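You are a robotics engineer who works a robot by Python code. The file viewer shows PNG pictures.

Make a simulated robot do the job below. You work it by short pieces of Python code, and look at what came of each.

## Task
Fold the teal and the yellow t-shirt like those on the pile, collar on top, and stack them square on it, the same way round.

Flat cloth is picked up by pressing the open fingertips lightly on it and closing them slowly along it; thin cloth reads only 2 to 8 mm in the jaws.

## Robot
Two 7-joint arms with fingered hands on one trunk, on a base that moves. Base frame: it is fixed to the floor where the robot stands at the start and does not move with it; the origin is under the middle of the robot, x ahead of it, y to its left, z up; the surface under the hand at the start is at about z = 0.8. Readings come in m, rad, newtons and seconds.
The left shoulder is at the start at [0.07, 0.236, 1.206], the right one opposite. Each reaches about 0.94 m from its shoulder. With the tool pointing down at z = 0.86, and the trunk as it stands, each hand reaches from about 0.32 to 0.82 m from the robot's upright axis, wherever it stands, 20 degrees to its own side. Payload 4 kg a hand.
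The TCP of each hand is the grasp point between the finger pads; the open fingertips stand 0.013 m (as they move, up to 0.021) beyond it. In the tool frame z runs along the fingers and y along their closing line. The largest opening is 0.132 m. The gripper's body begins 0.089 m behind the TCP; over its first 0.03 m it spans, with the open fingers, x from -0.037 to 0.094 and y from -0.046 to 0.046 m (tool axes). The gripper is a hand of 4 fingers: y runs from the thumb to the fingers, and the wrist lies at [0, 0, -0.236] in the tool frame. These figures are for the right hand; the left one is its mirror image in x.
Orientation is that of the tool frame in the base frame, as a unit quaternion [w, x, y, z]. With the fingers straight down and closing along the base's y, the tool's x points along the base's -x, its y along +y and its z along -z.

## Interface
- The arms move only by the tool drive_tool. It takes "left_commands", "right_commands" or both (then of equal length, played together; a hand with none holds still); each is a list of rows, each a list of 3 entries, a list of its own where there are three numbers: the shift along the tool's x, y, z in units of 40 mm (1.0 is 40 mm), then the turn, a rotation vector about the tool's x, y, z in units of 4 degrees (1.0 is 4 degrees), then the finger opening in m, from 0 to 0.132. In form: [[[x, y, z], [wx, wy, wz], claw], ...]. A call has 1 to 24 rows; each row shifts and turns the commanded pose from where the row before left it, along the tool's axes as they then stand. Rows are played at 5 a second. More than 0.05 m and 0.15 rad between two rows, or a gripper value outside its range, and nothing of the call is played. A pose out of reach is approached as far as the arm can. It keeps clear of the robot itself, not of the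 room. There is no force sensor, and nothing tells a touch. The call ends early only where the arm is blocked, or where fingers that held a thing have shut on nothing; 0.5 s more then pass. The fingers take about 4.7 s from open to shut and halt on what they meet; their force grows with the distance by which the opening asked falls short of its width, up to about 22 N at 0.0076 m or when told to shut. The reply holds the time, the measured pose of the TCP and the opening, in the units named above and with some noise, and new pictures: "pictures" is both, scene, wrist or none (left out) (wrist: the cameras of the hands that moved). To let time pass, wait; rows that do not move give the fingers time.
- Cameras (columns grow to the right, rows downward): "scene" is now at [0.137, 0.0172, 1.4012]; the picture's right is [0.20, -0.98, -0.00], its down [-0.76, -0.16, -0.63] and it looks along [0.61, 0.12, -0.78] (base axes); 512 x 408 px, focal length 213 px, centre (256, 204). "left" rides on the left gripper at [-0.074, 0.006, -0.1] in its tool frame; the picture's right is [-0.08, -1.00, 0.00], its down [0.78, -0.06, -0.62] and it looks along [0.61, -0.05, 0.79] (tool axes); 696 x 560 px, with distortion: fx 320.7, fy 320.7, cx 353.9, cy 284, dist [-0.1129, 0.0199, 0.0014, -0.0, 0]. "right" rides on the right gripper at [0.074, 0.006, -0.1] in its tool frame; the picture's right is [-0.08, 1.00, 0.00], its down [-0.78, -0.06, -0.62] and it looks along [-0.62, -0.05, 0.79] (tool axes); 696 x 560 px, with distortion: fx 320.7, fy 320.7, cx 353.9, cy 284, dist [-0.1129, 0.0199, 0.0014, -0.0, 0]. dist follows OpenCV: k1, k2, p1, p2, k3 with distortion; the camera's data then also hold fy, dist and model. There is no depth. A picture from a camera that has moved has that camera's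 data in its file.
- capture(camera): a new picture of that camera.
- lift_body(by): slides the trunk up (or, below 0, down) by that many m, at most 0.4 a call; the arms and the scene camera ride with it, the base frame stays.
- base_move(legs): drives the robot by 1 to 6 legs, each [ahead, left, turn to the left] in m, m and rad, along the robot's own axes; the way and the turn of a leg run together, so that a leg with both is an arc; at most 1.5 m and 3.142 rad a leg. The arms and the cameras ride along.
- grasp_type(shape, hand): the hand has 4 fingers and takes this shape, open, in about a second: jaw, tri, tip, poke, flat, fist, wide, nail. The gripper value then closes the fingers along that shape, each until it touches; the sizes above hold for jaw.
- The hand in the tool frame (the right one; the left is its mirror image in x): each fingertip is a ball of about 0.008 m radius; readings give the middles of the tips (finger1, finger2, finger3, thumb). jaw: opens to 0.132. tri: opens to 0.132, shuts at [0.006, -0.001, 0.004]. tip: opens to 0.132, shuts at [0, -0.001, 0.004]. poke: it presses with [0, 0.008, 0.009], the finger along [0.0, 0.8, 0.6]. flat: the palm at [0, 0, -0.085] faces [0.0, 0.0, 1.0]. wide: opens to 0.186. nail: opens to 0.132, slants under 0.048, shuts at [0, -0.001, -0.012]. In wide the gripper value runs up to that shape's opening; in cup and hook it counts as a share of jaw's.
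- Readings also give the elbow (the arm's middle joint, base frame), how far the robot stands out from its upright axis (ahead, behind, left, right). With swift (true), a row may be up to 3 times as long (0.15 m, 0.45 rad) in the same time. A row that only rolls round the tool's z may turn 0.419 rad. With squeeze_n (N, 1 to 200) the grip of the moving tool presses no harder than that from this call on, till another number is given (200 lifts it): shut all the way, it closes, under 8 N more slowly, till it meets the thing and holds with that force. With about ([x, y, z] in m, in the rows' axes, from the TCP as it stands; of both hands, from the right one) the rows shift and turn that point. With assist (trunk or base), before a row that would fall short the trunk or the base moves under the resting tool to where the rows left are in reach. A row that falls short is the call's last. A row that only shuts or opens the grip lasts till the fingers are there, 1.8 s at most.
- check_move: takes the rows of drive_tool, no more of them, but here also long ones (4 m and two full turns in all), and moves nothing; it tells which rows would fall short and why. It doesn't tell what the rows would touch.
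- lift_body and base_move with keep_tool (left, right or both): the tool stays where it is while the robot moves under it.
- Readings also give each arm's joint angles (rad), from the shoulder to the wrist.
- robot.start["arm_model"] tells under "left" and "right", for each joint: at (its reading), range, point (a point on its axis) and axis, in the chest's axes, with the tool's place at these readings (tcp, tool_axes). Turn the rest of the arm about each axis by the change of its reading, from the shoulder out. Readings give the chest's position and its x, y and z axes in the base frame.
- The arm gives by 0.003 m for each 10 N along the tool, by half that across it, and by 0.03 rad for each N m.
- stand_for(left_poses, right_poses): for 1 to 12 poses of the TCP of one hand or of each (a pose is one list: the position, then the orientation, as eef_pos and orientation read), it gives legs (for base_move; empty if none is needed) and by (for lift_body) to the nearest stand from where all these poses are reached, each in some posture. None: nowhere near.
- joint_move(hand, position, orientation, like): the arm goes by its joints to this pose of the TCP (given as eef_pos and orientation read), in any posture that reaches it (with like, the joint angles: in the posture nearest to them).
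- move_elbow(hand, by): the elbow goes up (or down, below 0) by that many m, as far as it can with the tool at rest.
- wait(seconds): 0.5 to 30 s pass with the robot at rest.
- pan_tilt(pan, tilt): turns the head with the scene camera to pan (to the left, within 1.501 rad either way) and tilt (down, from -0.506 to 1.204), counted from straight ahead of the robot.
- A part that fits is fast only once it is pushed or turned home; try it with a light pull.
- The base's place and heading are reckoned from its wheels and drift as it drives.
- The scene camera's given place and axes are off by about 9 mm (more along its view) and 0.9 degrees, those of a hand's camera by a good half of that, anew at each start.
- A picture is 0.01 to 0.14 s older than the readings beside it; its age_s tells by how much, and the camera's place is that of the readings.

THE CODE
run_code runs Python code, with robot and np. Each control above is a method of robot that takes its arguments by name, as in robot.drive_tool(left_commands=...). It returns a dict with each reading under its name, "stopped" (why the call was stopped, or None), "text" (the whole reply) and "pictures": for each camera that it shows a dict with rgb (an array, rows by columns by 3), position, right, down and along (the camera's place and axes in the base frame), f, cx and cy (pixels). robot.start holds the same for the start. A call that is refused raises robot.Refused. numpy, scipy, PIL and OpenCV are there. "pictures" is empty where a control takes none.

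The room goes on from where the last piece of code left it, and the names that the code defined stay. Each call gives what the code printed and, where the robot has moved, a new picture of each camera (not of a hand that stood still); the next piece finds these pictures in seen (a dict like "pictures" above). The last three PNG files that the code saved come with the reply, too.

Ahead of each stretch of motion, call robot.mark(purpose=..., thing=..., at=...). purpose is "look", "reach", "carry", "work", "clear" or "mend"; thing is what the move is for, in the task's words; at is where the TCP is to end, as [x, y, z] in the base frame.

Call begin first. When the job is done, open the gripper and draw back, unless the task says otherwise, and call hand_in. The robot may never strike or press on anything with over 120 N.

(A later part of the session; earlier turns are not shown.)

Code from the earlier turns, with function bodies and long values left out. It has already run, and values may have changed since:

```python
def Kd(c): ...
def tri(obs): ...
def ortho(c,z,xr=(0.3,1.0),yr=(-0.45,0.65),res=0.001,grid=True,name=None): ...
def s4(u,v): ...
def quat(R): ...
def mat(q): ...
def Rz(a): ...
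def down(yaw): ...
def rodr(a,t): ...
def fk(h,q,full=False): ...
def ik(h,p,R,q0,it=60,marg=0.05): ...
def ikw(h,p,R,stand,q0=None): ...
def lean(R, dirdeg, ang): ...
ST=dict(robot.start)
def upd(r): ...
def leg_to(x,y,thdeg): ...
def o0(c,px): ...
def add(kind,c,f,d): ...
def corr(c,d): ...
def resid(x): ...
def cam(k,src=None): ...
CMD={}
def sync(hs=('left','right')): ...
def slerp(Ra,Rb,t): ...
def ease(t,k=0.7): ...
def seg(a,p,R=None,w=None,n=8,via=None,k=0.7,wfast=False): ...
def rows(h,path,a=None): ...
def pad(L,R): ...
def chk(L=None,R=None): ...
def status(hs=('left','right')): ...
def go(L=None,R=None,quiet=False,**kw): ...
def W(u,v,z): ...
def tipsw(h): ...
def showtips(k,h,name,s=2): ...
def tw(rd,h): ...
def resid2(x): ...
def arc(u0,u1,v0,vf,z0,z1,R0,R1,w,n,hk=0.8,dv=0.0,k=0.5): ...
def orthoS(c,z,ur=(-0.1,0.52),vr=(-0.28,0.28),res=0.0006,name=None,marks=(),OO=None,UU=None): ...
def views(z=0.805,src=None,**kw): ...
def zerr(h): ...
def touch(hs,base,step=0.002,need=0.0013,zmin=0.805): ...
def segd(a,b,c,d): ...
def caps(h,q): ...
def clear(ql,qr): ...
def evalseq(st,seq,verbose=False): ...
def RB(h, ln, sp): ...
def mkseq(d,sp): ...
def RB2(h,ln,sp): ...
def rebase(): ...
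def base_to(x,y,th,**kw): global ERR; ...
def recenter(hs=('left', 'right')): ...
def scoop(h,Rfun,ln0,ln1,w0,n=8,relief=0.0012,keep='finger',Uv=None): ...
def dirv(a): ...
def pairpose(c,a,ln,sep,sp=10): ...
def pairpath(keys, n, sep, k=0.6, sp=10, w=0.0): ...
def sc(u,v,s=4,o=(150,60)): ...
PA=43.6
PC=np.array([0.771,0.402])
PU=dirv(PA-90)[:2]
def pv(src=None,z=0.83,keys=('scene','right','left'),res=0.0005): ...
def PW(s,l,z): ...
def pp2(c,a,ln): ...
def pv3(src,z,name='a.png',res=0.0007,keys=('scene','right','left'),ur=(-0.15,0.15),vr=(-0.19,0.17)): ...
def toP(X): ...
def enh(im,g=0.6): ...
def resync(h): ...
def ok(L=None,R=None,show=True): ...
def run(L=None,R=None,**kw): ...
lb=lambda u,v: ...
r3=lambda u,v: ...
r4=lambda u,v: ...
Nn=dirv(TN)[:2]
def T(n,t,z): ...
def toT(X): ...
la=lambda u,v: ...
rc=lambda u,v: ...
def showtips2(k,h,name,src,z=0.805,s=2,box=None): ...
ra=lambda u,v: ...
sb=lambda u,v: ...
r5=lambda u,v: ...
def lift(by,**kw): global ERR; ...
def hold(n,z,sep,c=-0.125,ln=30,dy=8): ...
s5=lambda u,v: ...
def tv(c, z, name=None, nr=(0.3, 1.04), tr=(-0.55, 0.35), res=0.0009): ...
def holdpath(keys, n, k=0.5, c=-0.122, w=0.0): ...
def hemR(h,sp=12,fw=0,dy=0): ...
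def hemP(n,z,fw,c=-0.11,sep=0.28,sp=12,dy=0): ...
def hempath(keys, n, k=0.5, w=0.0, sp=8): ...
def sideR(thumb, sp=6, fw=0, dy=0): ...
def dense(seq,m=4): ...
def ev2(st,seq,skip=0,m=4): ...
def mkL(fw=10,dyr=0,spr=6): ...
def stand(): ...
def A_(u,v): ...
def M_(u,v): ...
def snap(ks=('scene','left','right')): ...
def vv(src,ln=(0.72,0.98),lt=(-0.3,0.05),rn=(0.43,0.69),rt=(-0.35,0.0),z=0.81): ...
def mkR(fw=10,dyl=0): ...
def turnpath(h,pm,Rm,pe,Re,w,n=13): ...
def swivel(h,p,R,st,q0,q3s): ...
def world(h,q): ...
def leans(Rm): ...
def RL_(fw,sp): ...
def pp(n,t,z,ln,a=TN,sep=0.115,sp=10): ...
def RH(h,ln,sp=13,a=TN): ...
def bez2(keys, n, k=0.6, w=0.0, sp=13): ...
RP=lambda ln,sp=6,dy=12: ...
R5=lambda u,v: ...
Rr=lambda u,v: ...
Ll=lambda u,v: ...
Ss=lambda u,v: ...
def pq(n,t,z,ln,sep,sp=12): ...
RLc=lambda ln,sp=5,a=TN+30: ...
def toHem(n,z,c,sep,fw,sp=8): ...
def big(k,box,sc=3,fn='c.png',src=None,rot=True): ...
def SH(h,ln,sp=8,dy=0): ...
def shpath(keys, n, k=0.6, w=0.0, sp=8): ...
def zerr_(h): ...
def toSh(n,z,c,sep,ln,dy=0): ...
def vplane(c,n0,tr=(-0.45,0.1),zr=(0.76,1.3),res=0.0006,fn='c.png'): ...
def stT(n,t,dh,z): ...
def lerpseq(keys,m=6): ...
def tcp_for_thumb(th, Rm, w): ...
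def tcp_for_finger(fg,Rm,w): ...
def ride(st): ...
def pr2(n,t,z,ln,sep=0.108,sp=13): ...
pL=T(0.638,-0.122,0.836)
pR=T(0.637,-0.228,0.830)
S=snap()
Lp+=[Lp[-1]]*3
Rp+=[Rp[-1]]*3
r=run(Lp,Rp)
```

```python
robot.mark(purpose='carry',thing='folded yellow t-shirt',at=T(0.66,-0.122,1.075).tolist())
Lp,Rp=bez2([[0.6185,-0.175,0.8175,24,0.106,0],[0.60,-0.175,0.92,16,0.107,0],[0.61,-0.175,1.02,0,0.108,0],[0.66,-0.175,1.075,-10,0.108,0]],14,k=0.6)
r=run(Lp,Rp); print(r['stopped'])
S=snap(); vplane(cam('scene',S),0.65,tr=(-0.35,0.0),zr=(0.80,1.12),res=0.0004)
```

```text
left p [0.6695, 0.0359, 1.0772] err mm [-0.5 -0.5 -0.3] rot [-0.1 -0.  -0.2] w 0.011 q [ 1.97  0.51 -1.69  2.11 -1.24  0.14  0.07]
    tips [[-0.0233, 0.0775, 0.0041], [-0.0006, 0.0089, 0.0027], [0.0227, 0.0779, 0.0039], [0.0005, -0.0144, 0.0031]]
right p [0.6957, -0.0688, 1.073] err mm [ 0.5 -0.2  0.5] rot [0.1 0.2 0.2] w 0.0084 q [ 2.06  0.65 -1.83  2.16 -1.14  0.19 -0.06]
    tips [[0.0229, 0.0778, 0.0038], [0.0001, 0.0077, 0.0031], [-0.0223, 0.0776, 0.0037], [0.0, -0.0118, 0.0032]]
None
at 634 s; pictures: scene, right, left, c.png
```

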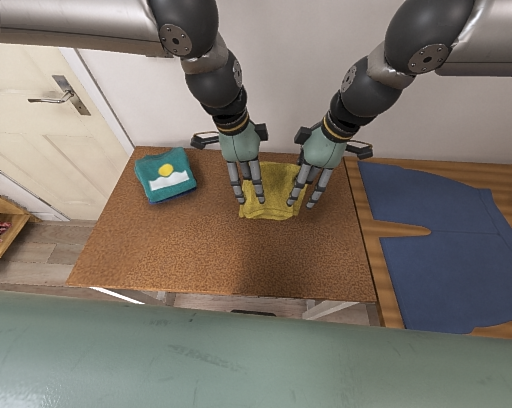

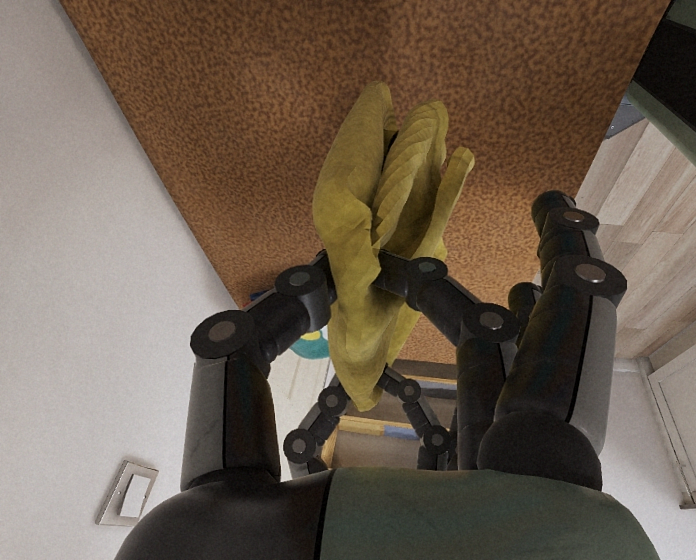

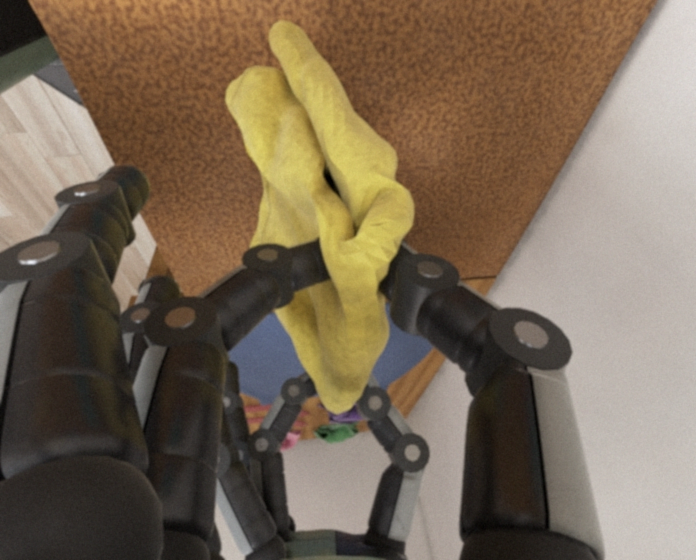

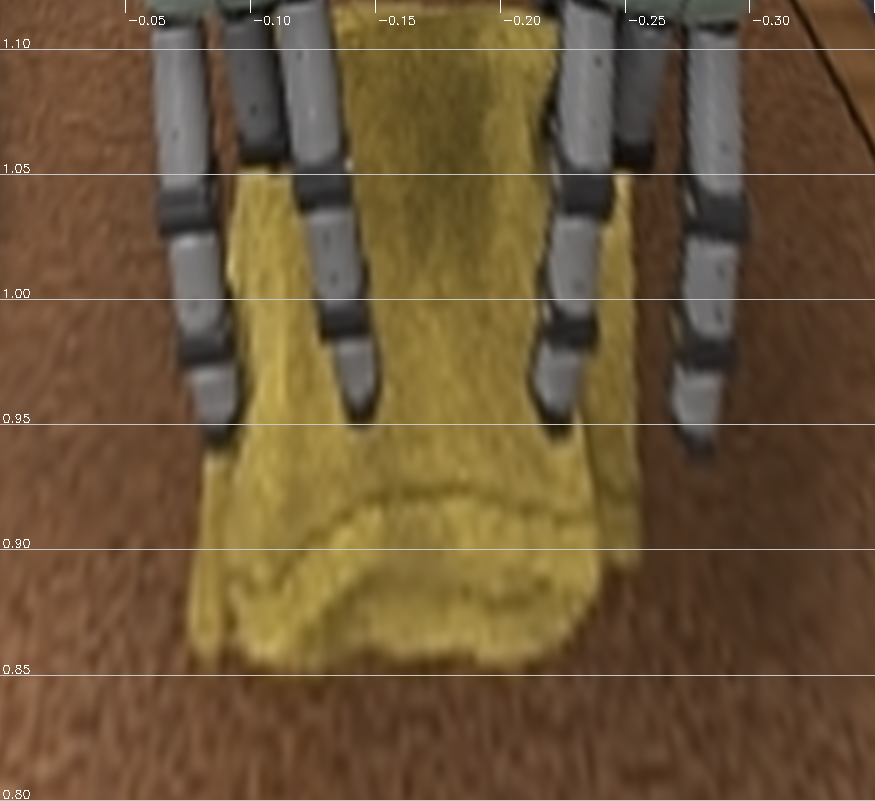

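```python
cs=cam('scene',S); cl=cam('left',S); cr=cam('right',S)
def prj(c,P):
    d=np.array(P)-np.array(c['position']); return (c['cx']+c['f']*(d@np.array(c['right']))/(d@np.array(c['along'])), c['cy']+c['f']*(d@np.array(c['down']))/(d@np.array(c['along'])))
uvL=prj(cs,T(0.65,-0.081,0.858)); uvR=prj(cs,T(0.65,-0.252,0.895)); print(uvL,uvR)
big('scene',(215,140,335,240),9,'c.png',rot=False)
```

```text
(np.float64(240.42311549017128), np.float64(217.74408164144188)) (np.float64(295.97911587180454), np.float64(215.42841221203213))
at 634 s; pictures: c.png
```

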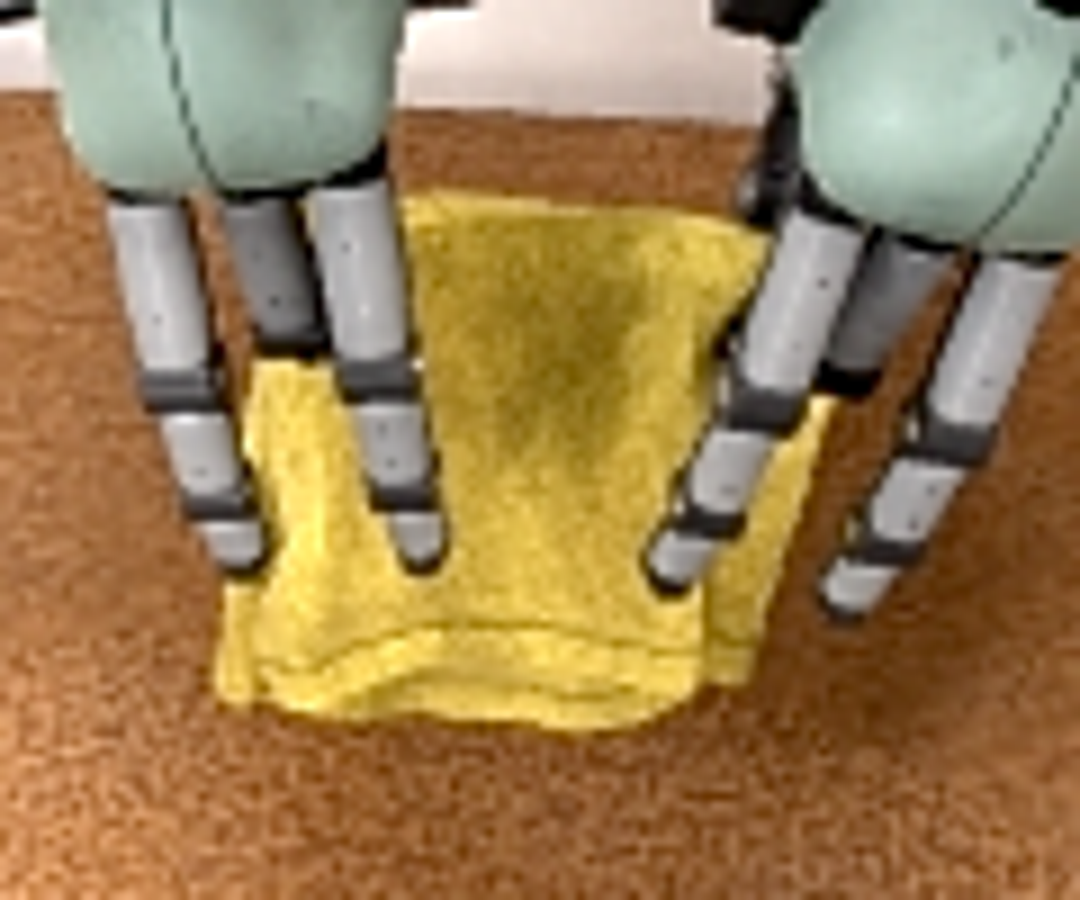

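```python
for nm,obs in (('L shoulder',[(cs,np.array([240.3,217.7])),(cl,np.array([283,22]))]),
               ('L hem',[(cs,np.array([244,218.])),(cl,np.array([233,85]))]),
               ('R shoulder',[(cs,np.array([298,215.8])),(cr,np.array([380,83]))]),
               ('R mid',[(cs,np.array([298,215.8])),(cr,np.array([437,102]))]),
               ('R hem',[(cs,np.array([292.5,216.5])),(cr,np.array([467,150]))]),
               ('R hem2',[(cs,np.array([292.5,216.5])),(cr,np.array([437,102]))]),
               ('R hem3',[(cs,np.array([298,215.8])),(cr,np.array([467,150]))])):
    X,e=tri(obs); print(nm,toT(X),e)
big('right',(280,60,520,320),4,'a.png',rot=False); big('left',(200,0,440,260),4,'b.png',rot=False)
```

```text
L shoulder [ 0.639 -0.084  0.88 ] [array([ 0.4, -0.2]), array([-0.9, -1.8])]
L hem [ 0.607 -0.103  0.942] [array([ 1.4, -0.7]), array([-4.6, -6.8])]
R shoulder [ 0.66  -0.252  0.894] [array([-2.2, -2.9]), array([ 10.9, -11.2])]
R mid [ 0.626 -0.248  0.938] [array([-0.4, -0.4]), array([ 1.7, -1.9])]
R hem [ 0.606 -0.228  0.964] [array([-0.1, -0.2]), array([ 0.7, -0.7])]
R hem2 [ 0.627 -0.238  0.922] [array([0.8, 0.8]), array([-3.1,  3.5])]
R hem3 [ 0.606 -0.238  0.976] [array([-1.2, -1.3]), array([ 6.2, -5.7])]
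at 634 s; pictures: a.png, b.png
```

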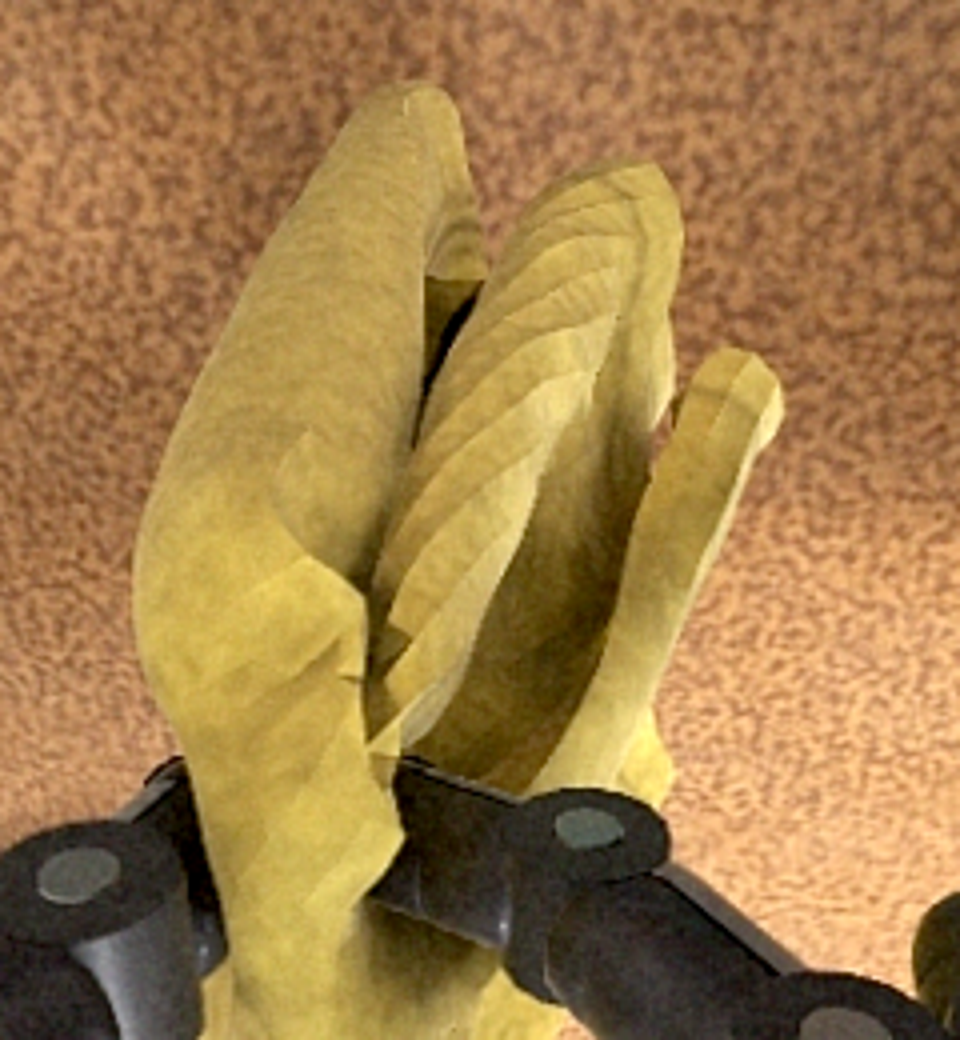

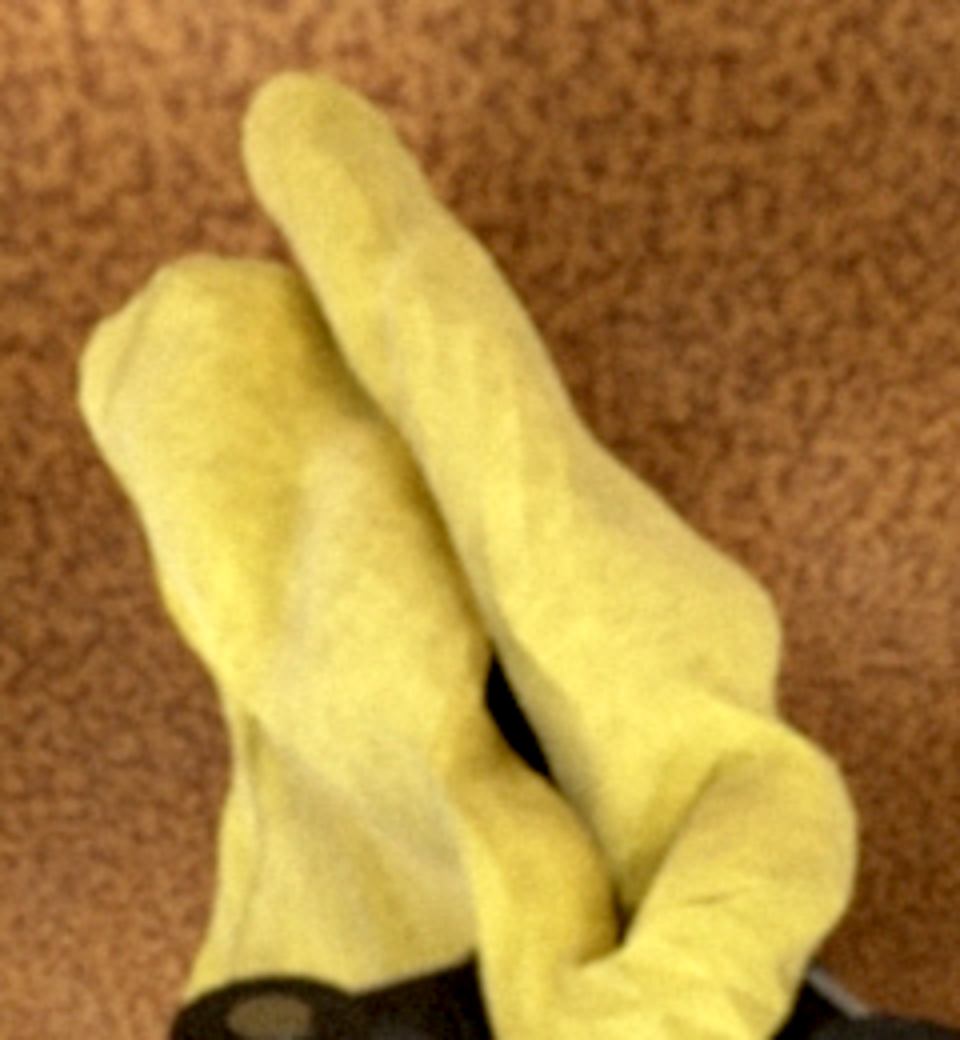

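```python
print(PC,PA,PU)
robot.mark(purpose='carry',thing='folded yellow t-shirt',at=PW(-0.105,0,0.90).tolist())
Lp,Rp=bez2([[0.66,-0.175,1.075,-10,0.108,0],[0.675,-0.175,1.118,-18,0.108,0]],4,k=0.6)
r=run(Lp,Rp); print(r['stopped'])
base_to(0.205,0.06,30); status()
S=snap(); pv3(S,0.868,keys=('scene',),res=0.0005,ur=(-0.2,0.2),vr=(-0.22,0.2))
print(toP(CMD['left'][0]),toP(CMD['right'][0]))
```

```text
[0.771 0.402] 43.6 [ 0.69  -0.724]
left p [0.684, 0.0394, 1.1202] err mm [-0.6 -0.5 -0.3] rot [ 0.2  0.1 -0.3] w 0.011 q [ 2.11  0.51 -1.72  2.14 -1.22  0.12  0.11]
    tips [[-0.0233, 0.0775, 0.0041], [0.0004, 0.0079, 0.0032], [0.0227, 0.0779, 0.0039], [0.0005, -0.0144, 0.0031]]
right p [0.7094, -0.0657, 1.1156] err mm [-0.4 -0.6  0.1] rot [ 0.1 -0.   0.1] w 0.0084 q [ 2.14  0.67 -1.78  2.21 -1.17  0.14 -0.04]
    tips [[0.0229, 0.0778, 0.0038], [0.0001, 0.0077, 0.0031], [-0.0223, 0.0776, 0.0037], [0.0, -0.0118, 0.0032]]
None
[0.2037, 0.0596, 0.511] [0.2092, 0.0632, 1.2767]
left p [0.613, 0.3231, 1.1202] err mm [-0.6 -0.5 -0.3] rot [0. 0. 0.] w 0.011 q [ 2.11  0.51 -1.72  2.15 -1.22  0.12  0.11]
    tips [[-0.0233, 0.0775, 0.0041], [0.0004, 0.0079, 0.0032], [0.0227, 0.0779, 0.0039], [0.0005, -0.0144, 0.0031]]
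right p [0.6683, 0.2305, 1.1156] err mm [-0.4 -0.6  0.1] rot [0. 0. 0.] w 0.0084 q [ 2.14  0.67 -1.78  2.21 -1.17  0.14 -0.03]
    tips [[0.0229, 0.0778, 0.0038], [0.0001, 0.0077, 0.0031], [-0.0223, 0.0776, 0.0037], [0.0, -0.0118, 0.0032]]
[-0.168 -0.052  1.121] [-0.192  0.053  1.116]
at 638 s; pictures: scene, right, left, a.png
```

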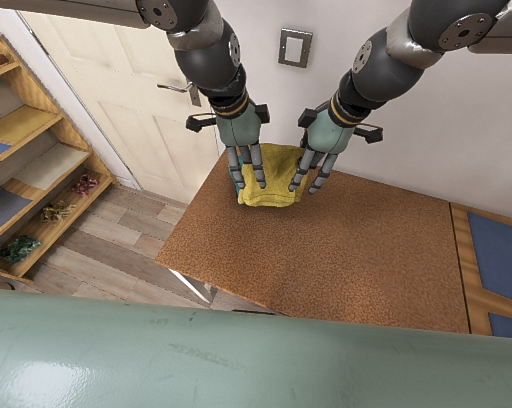

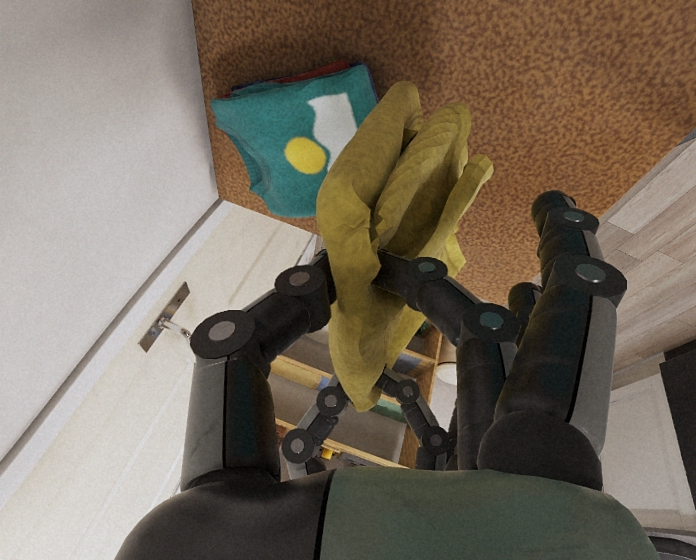

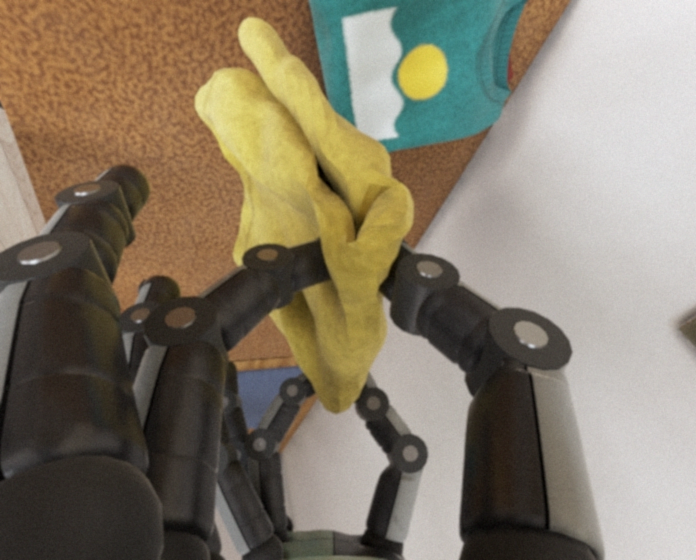

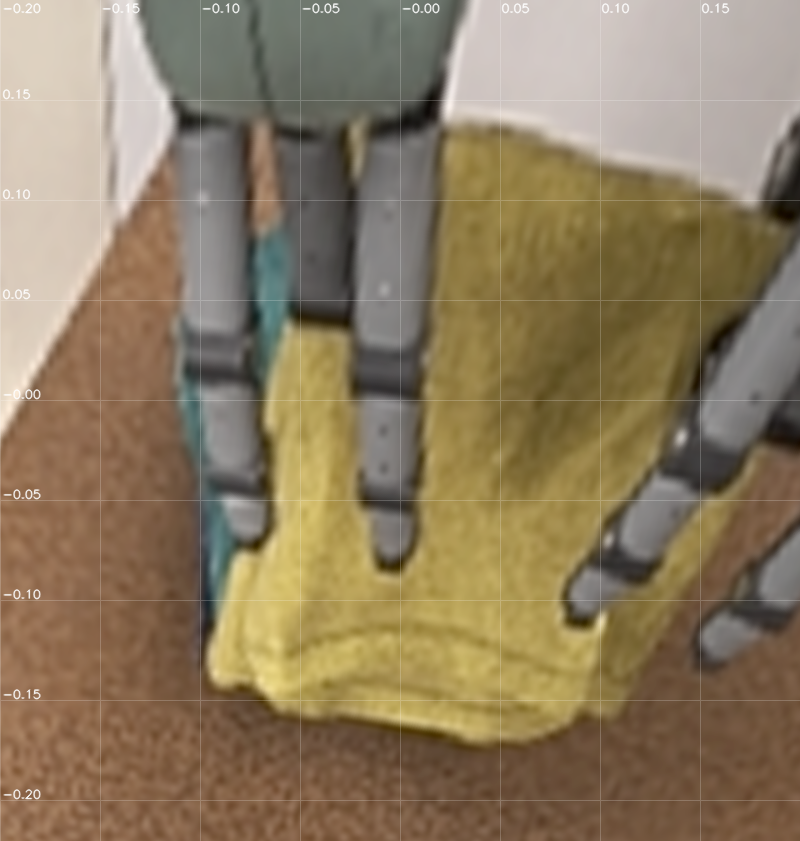

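```python
pv3(S,0.866,keys=('left','right'),res=0.0005,ur=(-0.16,0.16),vr=(-0.18,0.2))
pv3(S,0.805,name='b.png',keys=('left','right'),res=0.0007,ur=(-0.2,0.25),vr=(-0.18,0.3))
cl=cam('left',S); cr=cam('right',S); cs=cam('scene',S)
X,e=tri([(cl,np.array([422,71.])),(cr,np.array([305,155.]))]); print('sun',toP(X),e)
X,e=tri([(cl,np.array([397,138.])),(cr,np.array([347,93.]))]); print('print corner?',toP(X),e)
X,e=tri([(cs,np.array([294,47.])),(cl,np.array([700,330.]))]); print('switch',X,toT(X),e)
```

```text
sun [-0.027 -0.004  0.871] [array([-1.9, -0.3]), array([-1.5,  0.3])]
print corner? [-0.081  0.055  0.873] [array([-21.1,   0.5]), array([-21.7,   6.1])]
switch [0.936 0.4   1.185] [1.003 0.17  1.185] [array([3. , 8.2]), array([32.8,  7.6])]
at 638 s; pictures: a.png, b.png
```

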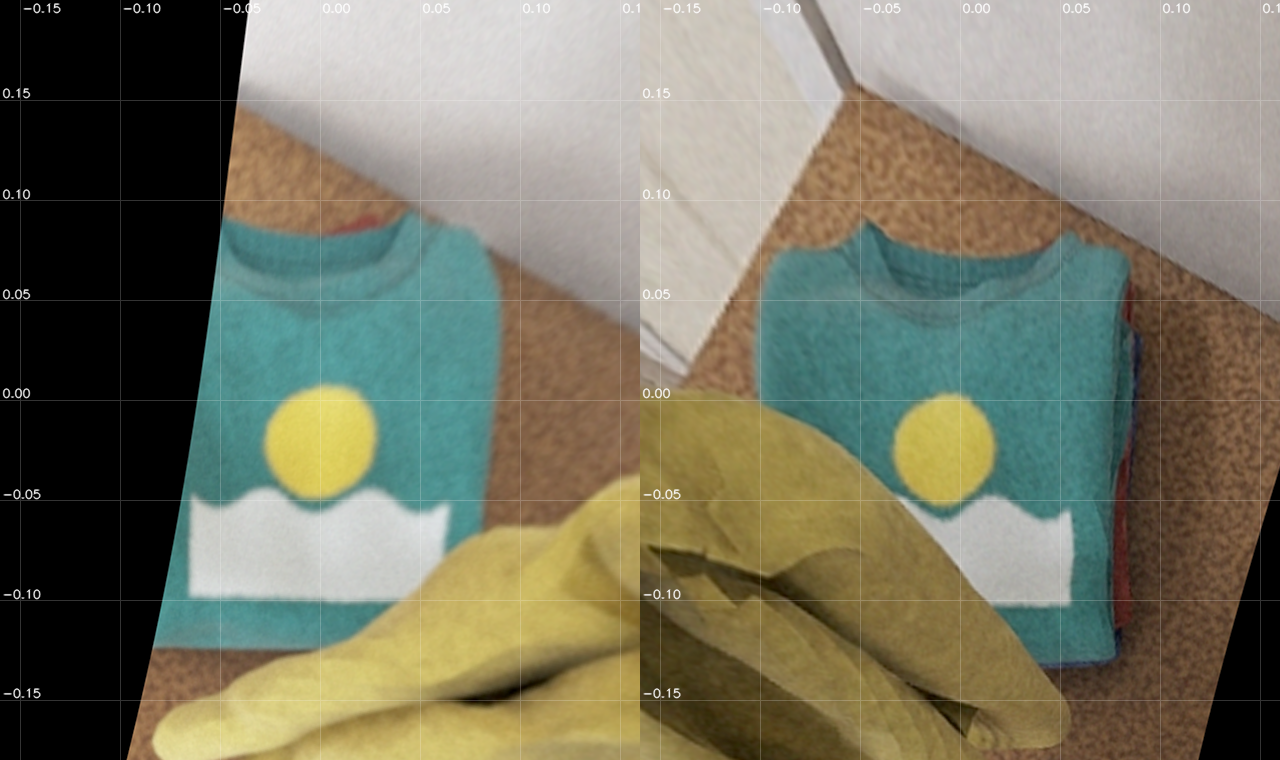

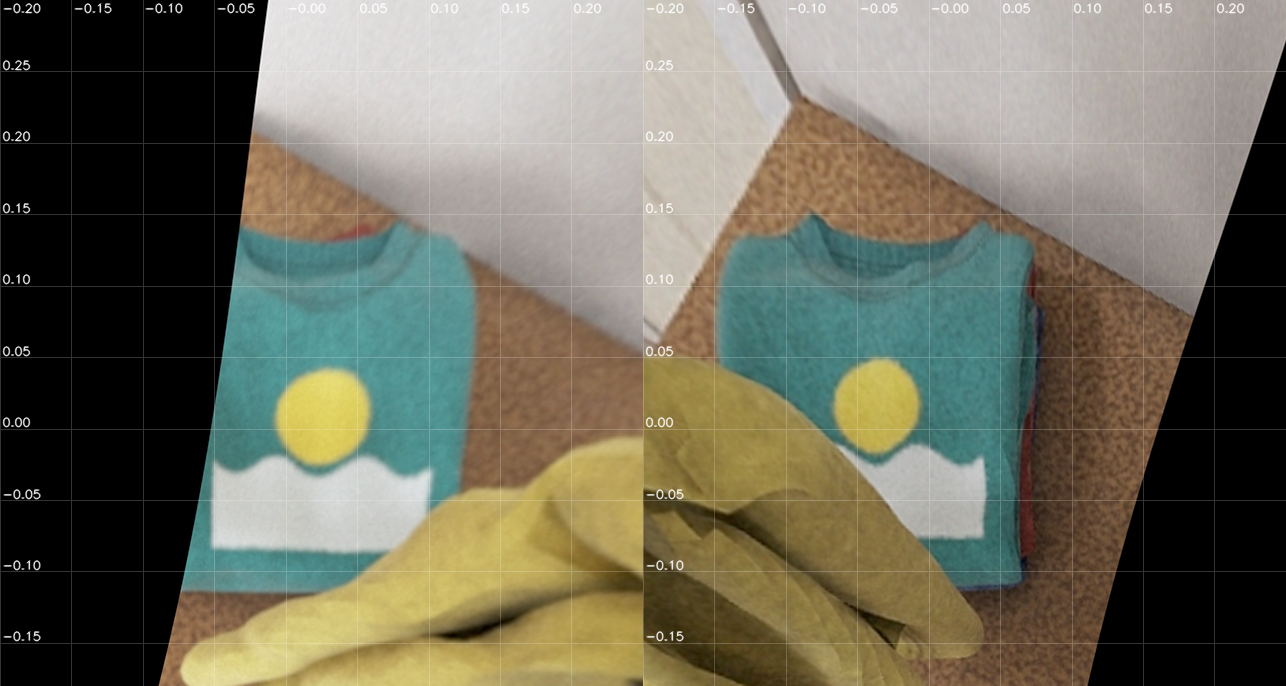

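```python
def K(s,l,z,ln,a=PA-0.5): return list(PW(s,l,z))+[a,ln]
c0=(CMD['left'][0]+CMD['right'][0])/2; a0=np.degrees(np.arctan2(*(CMD['left'][0]-CMD['right'][0])[1::-1]))-90; print(toP(c0),a0)
from scipy.interpolate import PchipInterpolator
def through(keys,n,k=0.6,sep=0.108):
    Q=np.array(keys,float); d=np.r_[0,np.cumsum(np.linalg.norm(np.diff(Q[:,:3],axis=0),axis=1))]; f=PchipInterpolator(d/d[-1],Q,axis=0)
    Lp,Rp=[],[]
    for i in range(1,n+1):
        q=f(ease(i/n,k)); pp=pairpose(q[:3],q[3],q[4],sep,13); Lp.append(pp['left']); Rp.append(pp['right'])
    return Lp,Rp
LA,RA=through([list(c0)+[a0,-18],K(-0.03,0.003,1.118,-26,40),K(0.105,0.003,1.112,-30)],12,k=0.8)
LB,RB=through([K(0.105,0.003,1.112,-30),K(0.098,0.003,1.078,-30),K(0.072,0.002,1.038,-28),K(0.042,0.0,1.005,-25),K(-0.002,-0.002,0.966,-18),K(-0.048,-0.004,0.934,-9),K(-0.085,-0.005,0.915,-2)],16,k=0.6)
def handpts(h,pose):
    sx=1 if h=='right' else -1
    loc={'cam':([0.074*sx,0.006,-0.1],0.028),'thumbk':([0,-0.055,-0.05],0.014),'thumbb':([0,-0.05,-0.11],0.018),'body':([0,0,-0.13],0.06),'wrist':([0,0,-0.236],0.06),'tip':([0,-0.012,0.004],0.008)}
    return {k:(pose[0]+pose[1]@np.array(v),r) for k,(v,r) in loc.items()}
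for h,P_ in (('left',LA+LB),('right',RA+RB)):
    for k in ('cam','thumbk','thumbb','body','wrist','tip'):
        m=max(P_,key=lambda p:toT(handpts(h,p)[k][0])[0]); q,r_=handpts(h,m)[k]; print(h,k,toT(q),'n max',round(toT(q)[0]+r_,3))
print(evalseq(stand(),[(l[:2],r[:2]) for l,r in zip(LA+LB,RA+RB)],verbose=True)[-1])
print(ok(LA,RA))
```

```text
[-0.18   0.001  1.118] 30.782415684008342
left cam [0.823 0.368 1.181] n max 0.851
left thumbk [0.924 0.329 1.184] n max 0.938
left thumbb [0.888 0.324 1.232] n max 0.906
left body [0.84  0.302 1.224] n max 0.9
left wrist [0.783 0.297 1.313] n max 0.843
left tip [0.92  0.313 1.117] n max 0.928
right cam [0.97  0.109 1.177] n max 0.998
right thumbk [0.988 0.216 1.18 ] n max 1.002
right thumbb [0.966 0.187 1.228] n max 0.984
right body [0.922 0.157 1.22 ] n max 0.982
right wrist [0.889 0.111 1.309] n max 0.949
right tip [0.973 0.221 1.113] n max 0.981
[ 2.1   0.51 -1.73  2.12 -1.21  0.1   0.09] [ 2.12  0.65 -1.8   2.16 -1.16  0.13 -0.09] (0, 0, 63)
[ 2.09  0.51 -1.75  2.09 -1.21  0.08  0.08] [ 2.11  0.64 -1.81  2.11 -1.14  0.12 -0.15] (0, 0, 63)
[ 2.09  0.5  -1.77  2.04 -1.21  0.05  0.06] [ 2.09  0.61 -1.82  2.03 -1.12  0.11 -0.24] (0, 0, 63)
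[ 2.08  0.5  -1.79  1.98 -1.2   0.02  0.03] [ 2.07  0.58 -1.84  1.94 -1.08  0.1  -0.33] (0, 0, 63)
[ 2.07  0.48 -1.81  1.9  -1.19 -0.01 -0.02] [ 2.05  0.54 -1.85  1.83 -1.05  0.1  -0.43] (0, 0, 63)
[ 2.05  0.47 -1.84  1.82 -1.17 -0.03 -0.07] [ 2.02  0.5  -1.87  1.7  -1.01  0.12 -0.52] (0, 0, 63)
[ 2.04  0.45 -1.86  1.72 -1.15 -0.03 -0.13] [ 2.    0.44 -1.89  1.57 -0.98  0.14 -0.6 ] (0, 0, 63)
[ 2.02  0.43 -1.88  1.62 -1.12 -0.04 -0.2 ] [ 1.98  0.38 -1.9   1.44 -0.94  0.17 -0.68] (0, 0, 63)
[ 2.    0.41 -1.9   1.53 -1.1  -0.03 -0.25] [ 1.95  0.32 -1.92  1.31 -0.91  0.21 -0.74] (0, 0, 63)
[ 1.99  0.38 -1.92  1.44 -1.07 -0.02 -0.3 ] [ 1.93  0.26 -1.94  1.18 -0.89  0.25 -0.79] (0, 0, 63)
[ 1.97  0.36 -1.93  1.37 -1.05 -0.   -0.34] [ 1.91  0.21 -1.96  1.08 -0.88  0.29 -0.83] (0, 0, 63)
[ 1.97  0.35 -1.93  1.33 -1.04  0.01 -0.37] [ 1.9   0.18 -1.97  1.03 -0.87  0.31 -0.84] (0, 0, 63)
[ 1.95  0.35 -1.94  1.34 -1.03 -0.01 -0.36] [ 1.89  0.19 -1.97  1.04 -0.86  0.3  -0.84] (0, 0, 63)
[ 1.94  0.36 -1.94  1.36 -1.02 -0.03 -0.35] [ 1.88  0.2  -1.97  1.06 -0.85  0.27 -0.84] (0, 0, 63)
[ 1.92  0.37 -1.95  1.39 -1.   -0.06 -0.34] [ 1.86  0.22 -1.97  1.1  -0.83  0.24 -0.83] (0, 0, 63)
[ 1.9   0.38 -1.95  1.42 -0.99 -0.08 -0.32] [ 1.84  0.24 -1.97  1.14 -0.82  0.21 -0.82] (0, 0, 63)
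[ 1.88  0.39 -1.95  1.46 -0.99 -0.1  -0.3 ] [ 1.83  0.26 -1.97  1.19 -0.82  0.19 -0.8 ] (0, 0, 63)
[ 1.86  0.4  -1.96  1.49 -0.99 -0.11 -0.27] [ 1.81  0.28 -1.97  1.24 -0.82  0.17 -0.79] (0, 0, 63)
[ 1.84  0.41 -1.96  1.53 -0.99 -0.12 -0.25] [ 1.8   0.3  -1.97  1.29 -0.82  0.15 -0.77] (0, 0, 63)
[ 1.82  0.42 -1.96  1.56 -0.99 -0.12 -0.22] [ 1.78  0.32 -1.98  1.33 -0.83  0.14 -0.75] (0, 0, 63)
[ 1.8   0.42 -1.96  1.58 -0.99 -0.11 -0.2 ] [ 1.77  0.32 -1.98  1.35 -0.85  0.15 -0.74] (0, 0, 63)
[ 1.78  0.42 -1.95  1.6  -1.   -0.08 -0.18] [ 1.76  0.33 -1.98  1.37 -0.88  0.17 -0.72] (0, 0, 63)
[ 1.76  0.43 -1.95  1.61 -1.   -0.05 -0.17] [ 1.75  0.33 -1.99  1.38 -0.9   0.2  -0.71] (0, 0, 63)
[ 1.74  0.43 -1.94  1.62 -1.01 -0.01 -0.15] [ 1.74  0.32 -2.    1.38 -0.93  0.23 -0.7 ] (0, 0, 63)
[ 1.73  0.43 -1.94  1.62 -1.02  0.02 -0.14] [ 1.73  0.32 -2.    1.39 -0.95  0.26 -0.69] (0, 0, 63)
[ 1.71  0.43 -1.93  1.63 -1.02  0.04 -0.13] [ 1.72  0.32 -2.    1.39 -0.97  0.28 -0.68] (0, 0, 63)
[ 1.7   0.43 -1.93  1.64 -1.02  0.07 -0.12] [ 1.71  0.32 -2.01  1.4  -0.99  0.3  -0.68] (0, 0, 63)
[ 1.69  0.44 -1.93  1.64 -1.03  0.08 -0.12] [ 1.71  0.32 -2.01  1.4  -1.    0.32 -0.67] (0, 0, 63)
(0, 0, 63)
True
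at 641 s; pictures: scene
```

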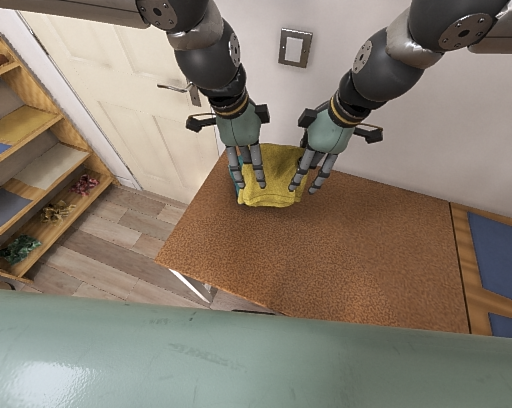

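```python
r=run(LA,RA); print(r['stopped'])
S=snap(); cl=cam('left',S); cr=cam('right',S); cs=cam('scene',S)
pv3(S,0.872,keys=('scene','left','right'),res=0.0007,ur=(-0.15,0.15),vr=(-0.18,0.2))
```

```text
left p [0.8125, 0.5096, 1.1142] err mm [ 0.3 -2.1  0.2] rot [-0.2 -0.2 -0.1] w 0.011 q [ 1.98  0.36 -1.93  1.36 -1.05 -0.   -0.35]
    tips [[-0.0233, 0.0775, 0.0041], [0.0004, 0.0079, 0.0032], [0.0227, 0.0779, 0.0039], [0.0005, -0.0144, 0.0031]]
right p [0.8861, 0.4319, 1.1104] err mm [ 0.1 -0.9  0.4] rot [ 0.1 -0.2  0.1] w 0.008 q [ 1.92  0.21 -1.95  1.07 -0.88  0.29 -0.83]
    tips [[0.0229, 0.0778, 0.0038], [0.0001, 0.0077, 0.0031], [-0.0223, 0.0776, 0.0037], [0.0, -0.0118, 0.0032]]
None
at 644 s; pictures: scene, right, left, a.png
```

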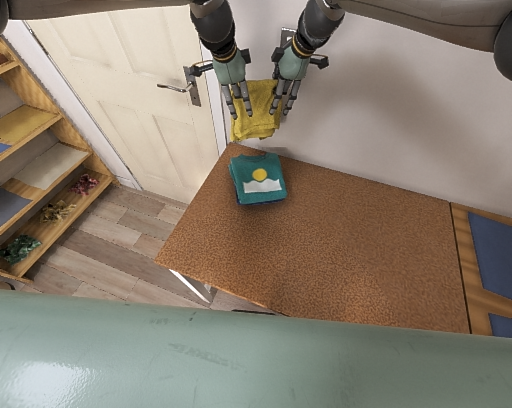

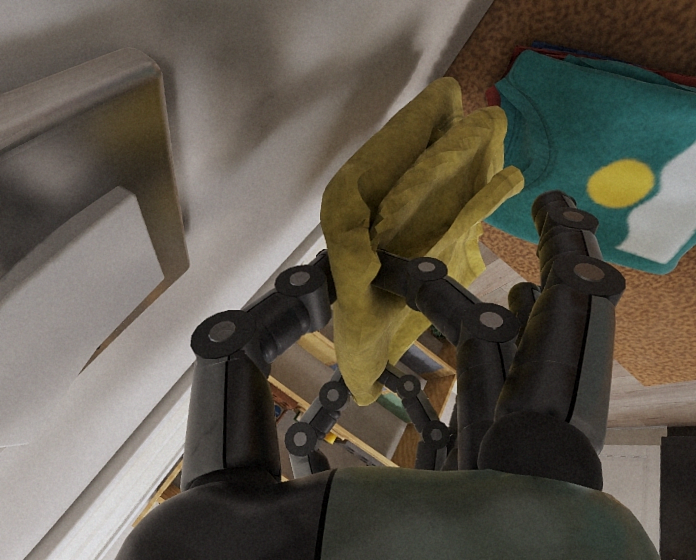

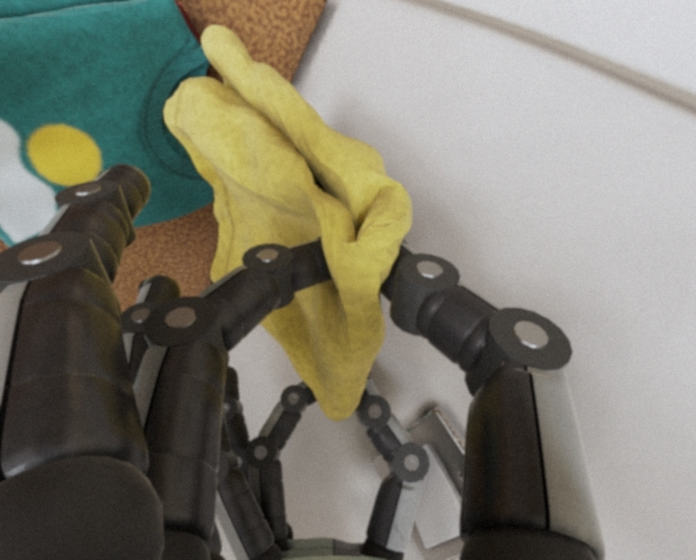

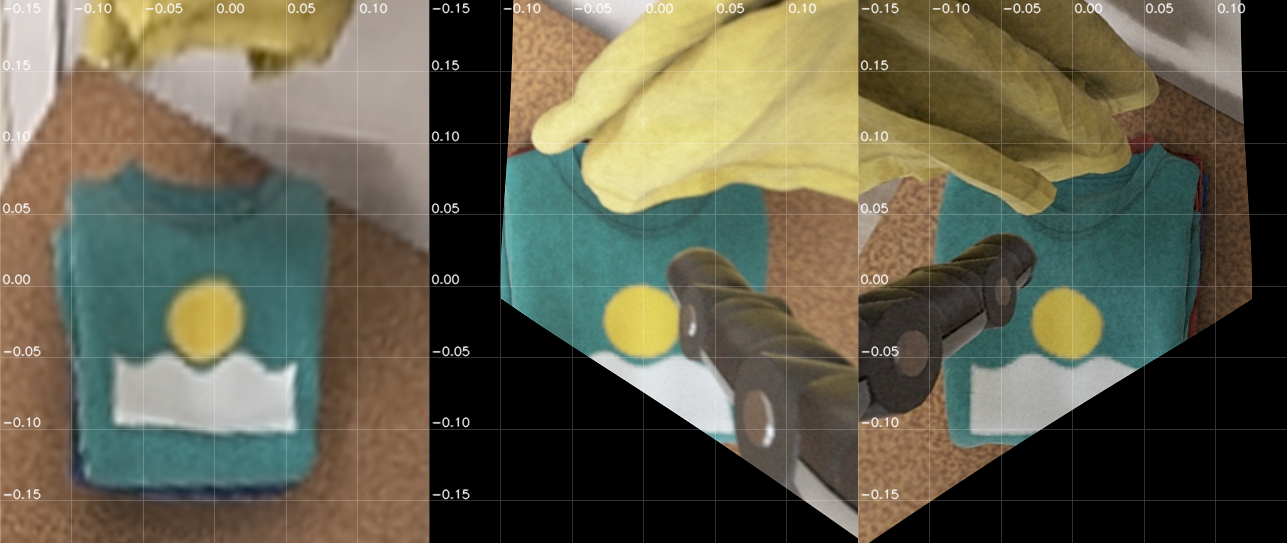

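```python
LB,RB=through([K(0.105,0.003,1.112,-30),K(0.098,0.003,1.078,-30),K(0.072,0.002,1.038,-28),K(0.042,0.0,1.005,-25),K(0.010,-0.002,0.976,-20)],10,k=0.6)
r=run(LB,RB); print(r['stopped'])
S=snap(); pv3(S,0.885,keys=('scene','left','right'),res=0.0007,ur=(-0.15,0.15),vr=(-0.18,0.2))
```

```text
left p [0.7404, 0.4481, 0.9784] err mm [ 0.4 -1.7  0.4] rot [ 0.1 -0.1 -0.1] w 0.0106 q [ 1.81  0.43 -1.95  1.62 -1.   -0.11 -0.18]
    tips [[-0.0233, 0.0775, 0.0041], [-0.0005, 0.0089, 0.0033], [0.0227, 0.0779, 0.0039], [0.0005, -0.0144, 0.0031]]
right p [0.8143, 0.3694, 0.9741] err mm [ 0.5 -1.5  0.1] rot [ 0.2  0.  -0.2] w 0.008 q [ 1.78  0.34 -1.98  1.39 -0.86  0.14 -0.72]
    tips [[0.0229, 0.0778, 0.0038], [0.0001, 0.0077, 0.0031], [-0.0223, 0.0776, 0.0037], [0.0, -0.0118, 0.0032]]
None
at 650 s; pictures: scene, right, left, a.png
```

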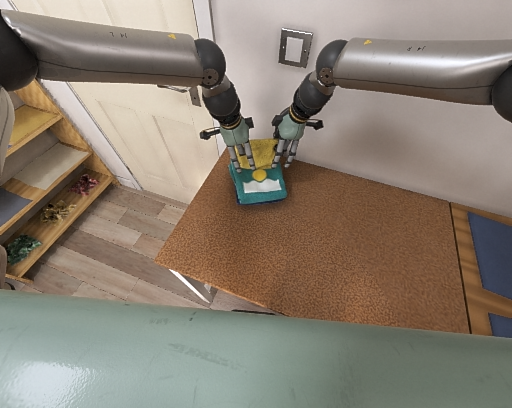

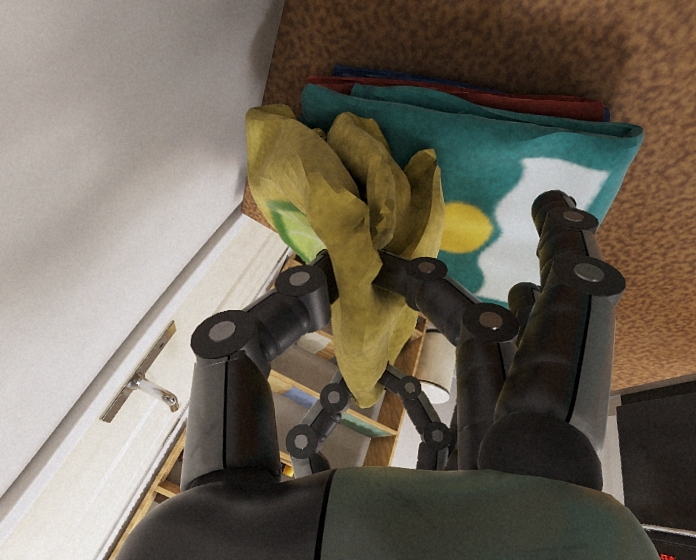

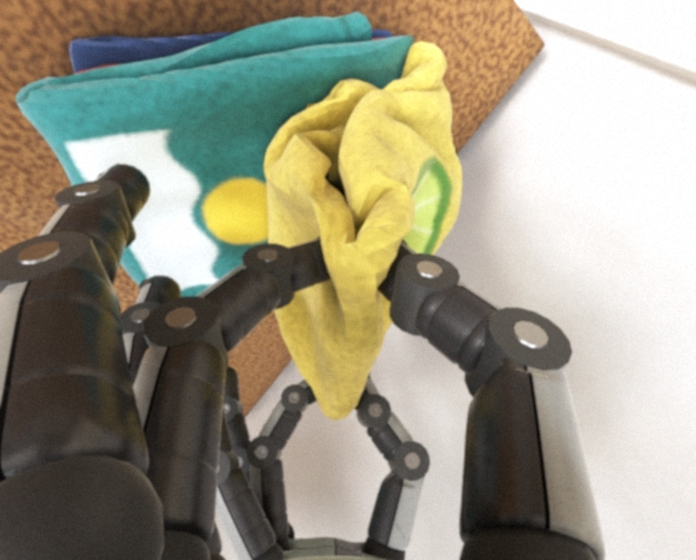

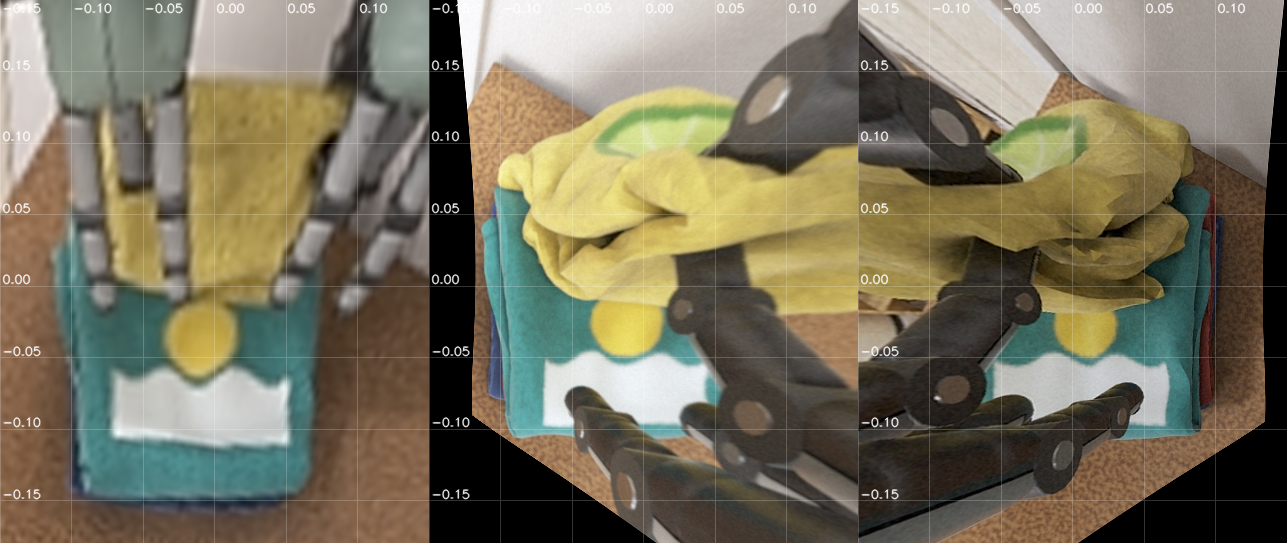

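```python
LB,RB=through([K(0.010,-0.002,0.976,-20),K(-0.03,-0.003,0.957,-13),K(-0.072,-0.004,0.935,-5)],7,k=0.6)
r=run(LB,RB); print(r['stopped'])
S=snap(); pv3(S,0.89,keys=('scene','left','right'),res=0.0007,ur=(-0.15,0.15),vr=(-0.18,0.2))
```

```text
left p [0.6799, 0.3933, 0.9372] err mm [ 0.7 -1.4  0.2] rot [ 0.  -0.4 -0.2] w 0.0106 q [ 1.73  0.45 -1.9   1.68 -1.05  0.04 -0.1 ]
    tips [[-0.0233, 0.0775, 0.0041], [-0.0005, 0.0089, 0.0033], [0.0227, 0.0779, 0.0039], [-0.0001, -0.013, 0.0033]]
right p [0.7531, 0.3154, 0.9331] err mm [ 0.1 -0.4  0.1] rot [ 0.1  0.2 -0.1] w 0.008 q [ 1.74  0.34 -1.98  1.44 -1.    0.28 -0.66]
    tips [[0.0229, 0.0778, 0.0038], [0.0005, 0.0077, 0.0032], [-0.0223, 0.0776, 0.0037], [0.0, -0.0118, 0.0032]]
None
at 655 s; pictures: scene, right, left, a.png
```

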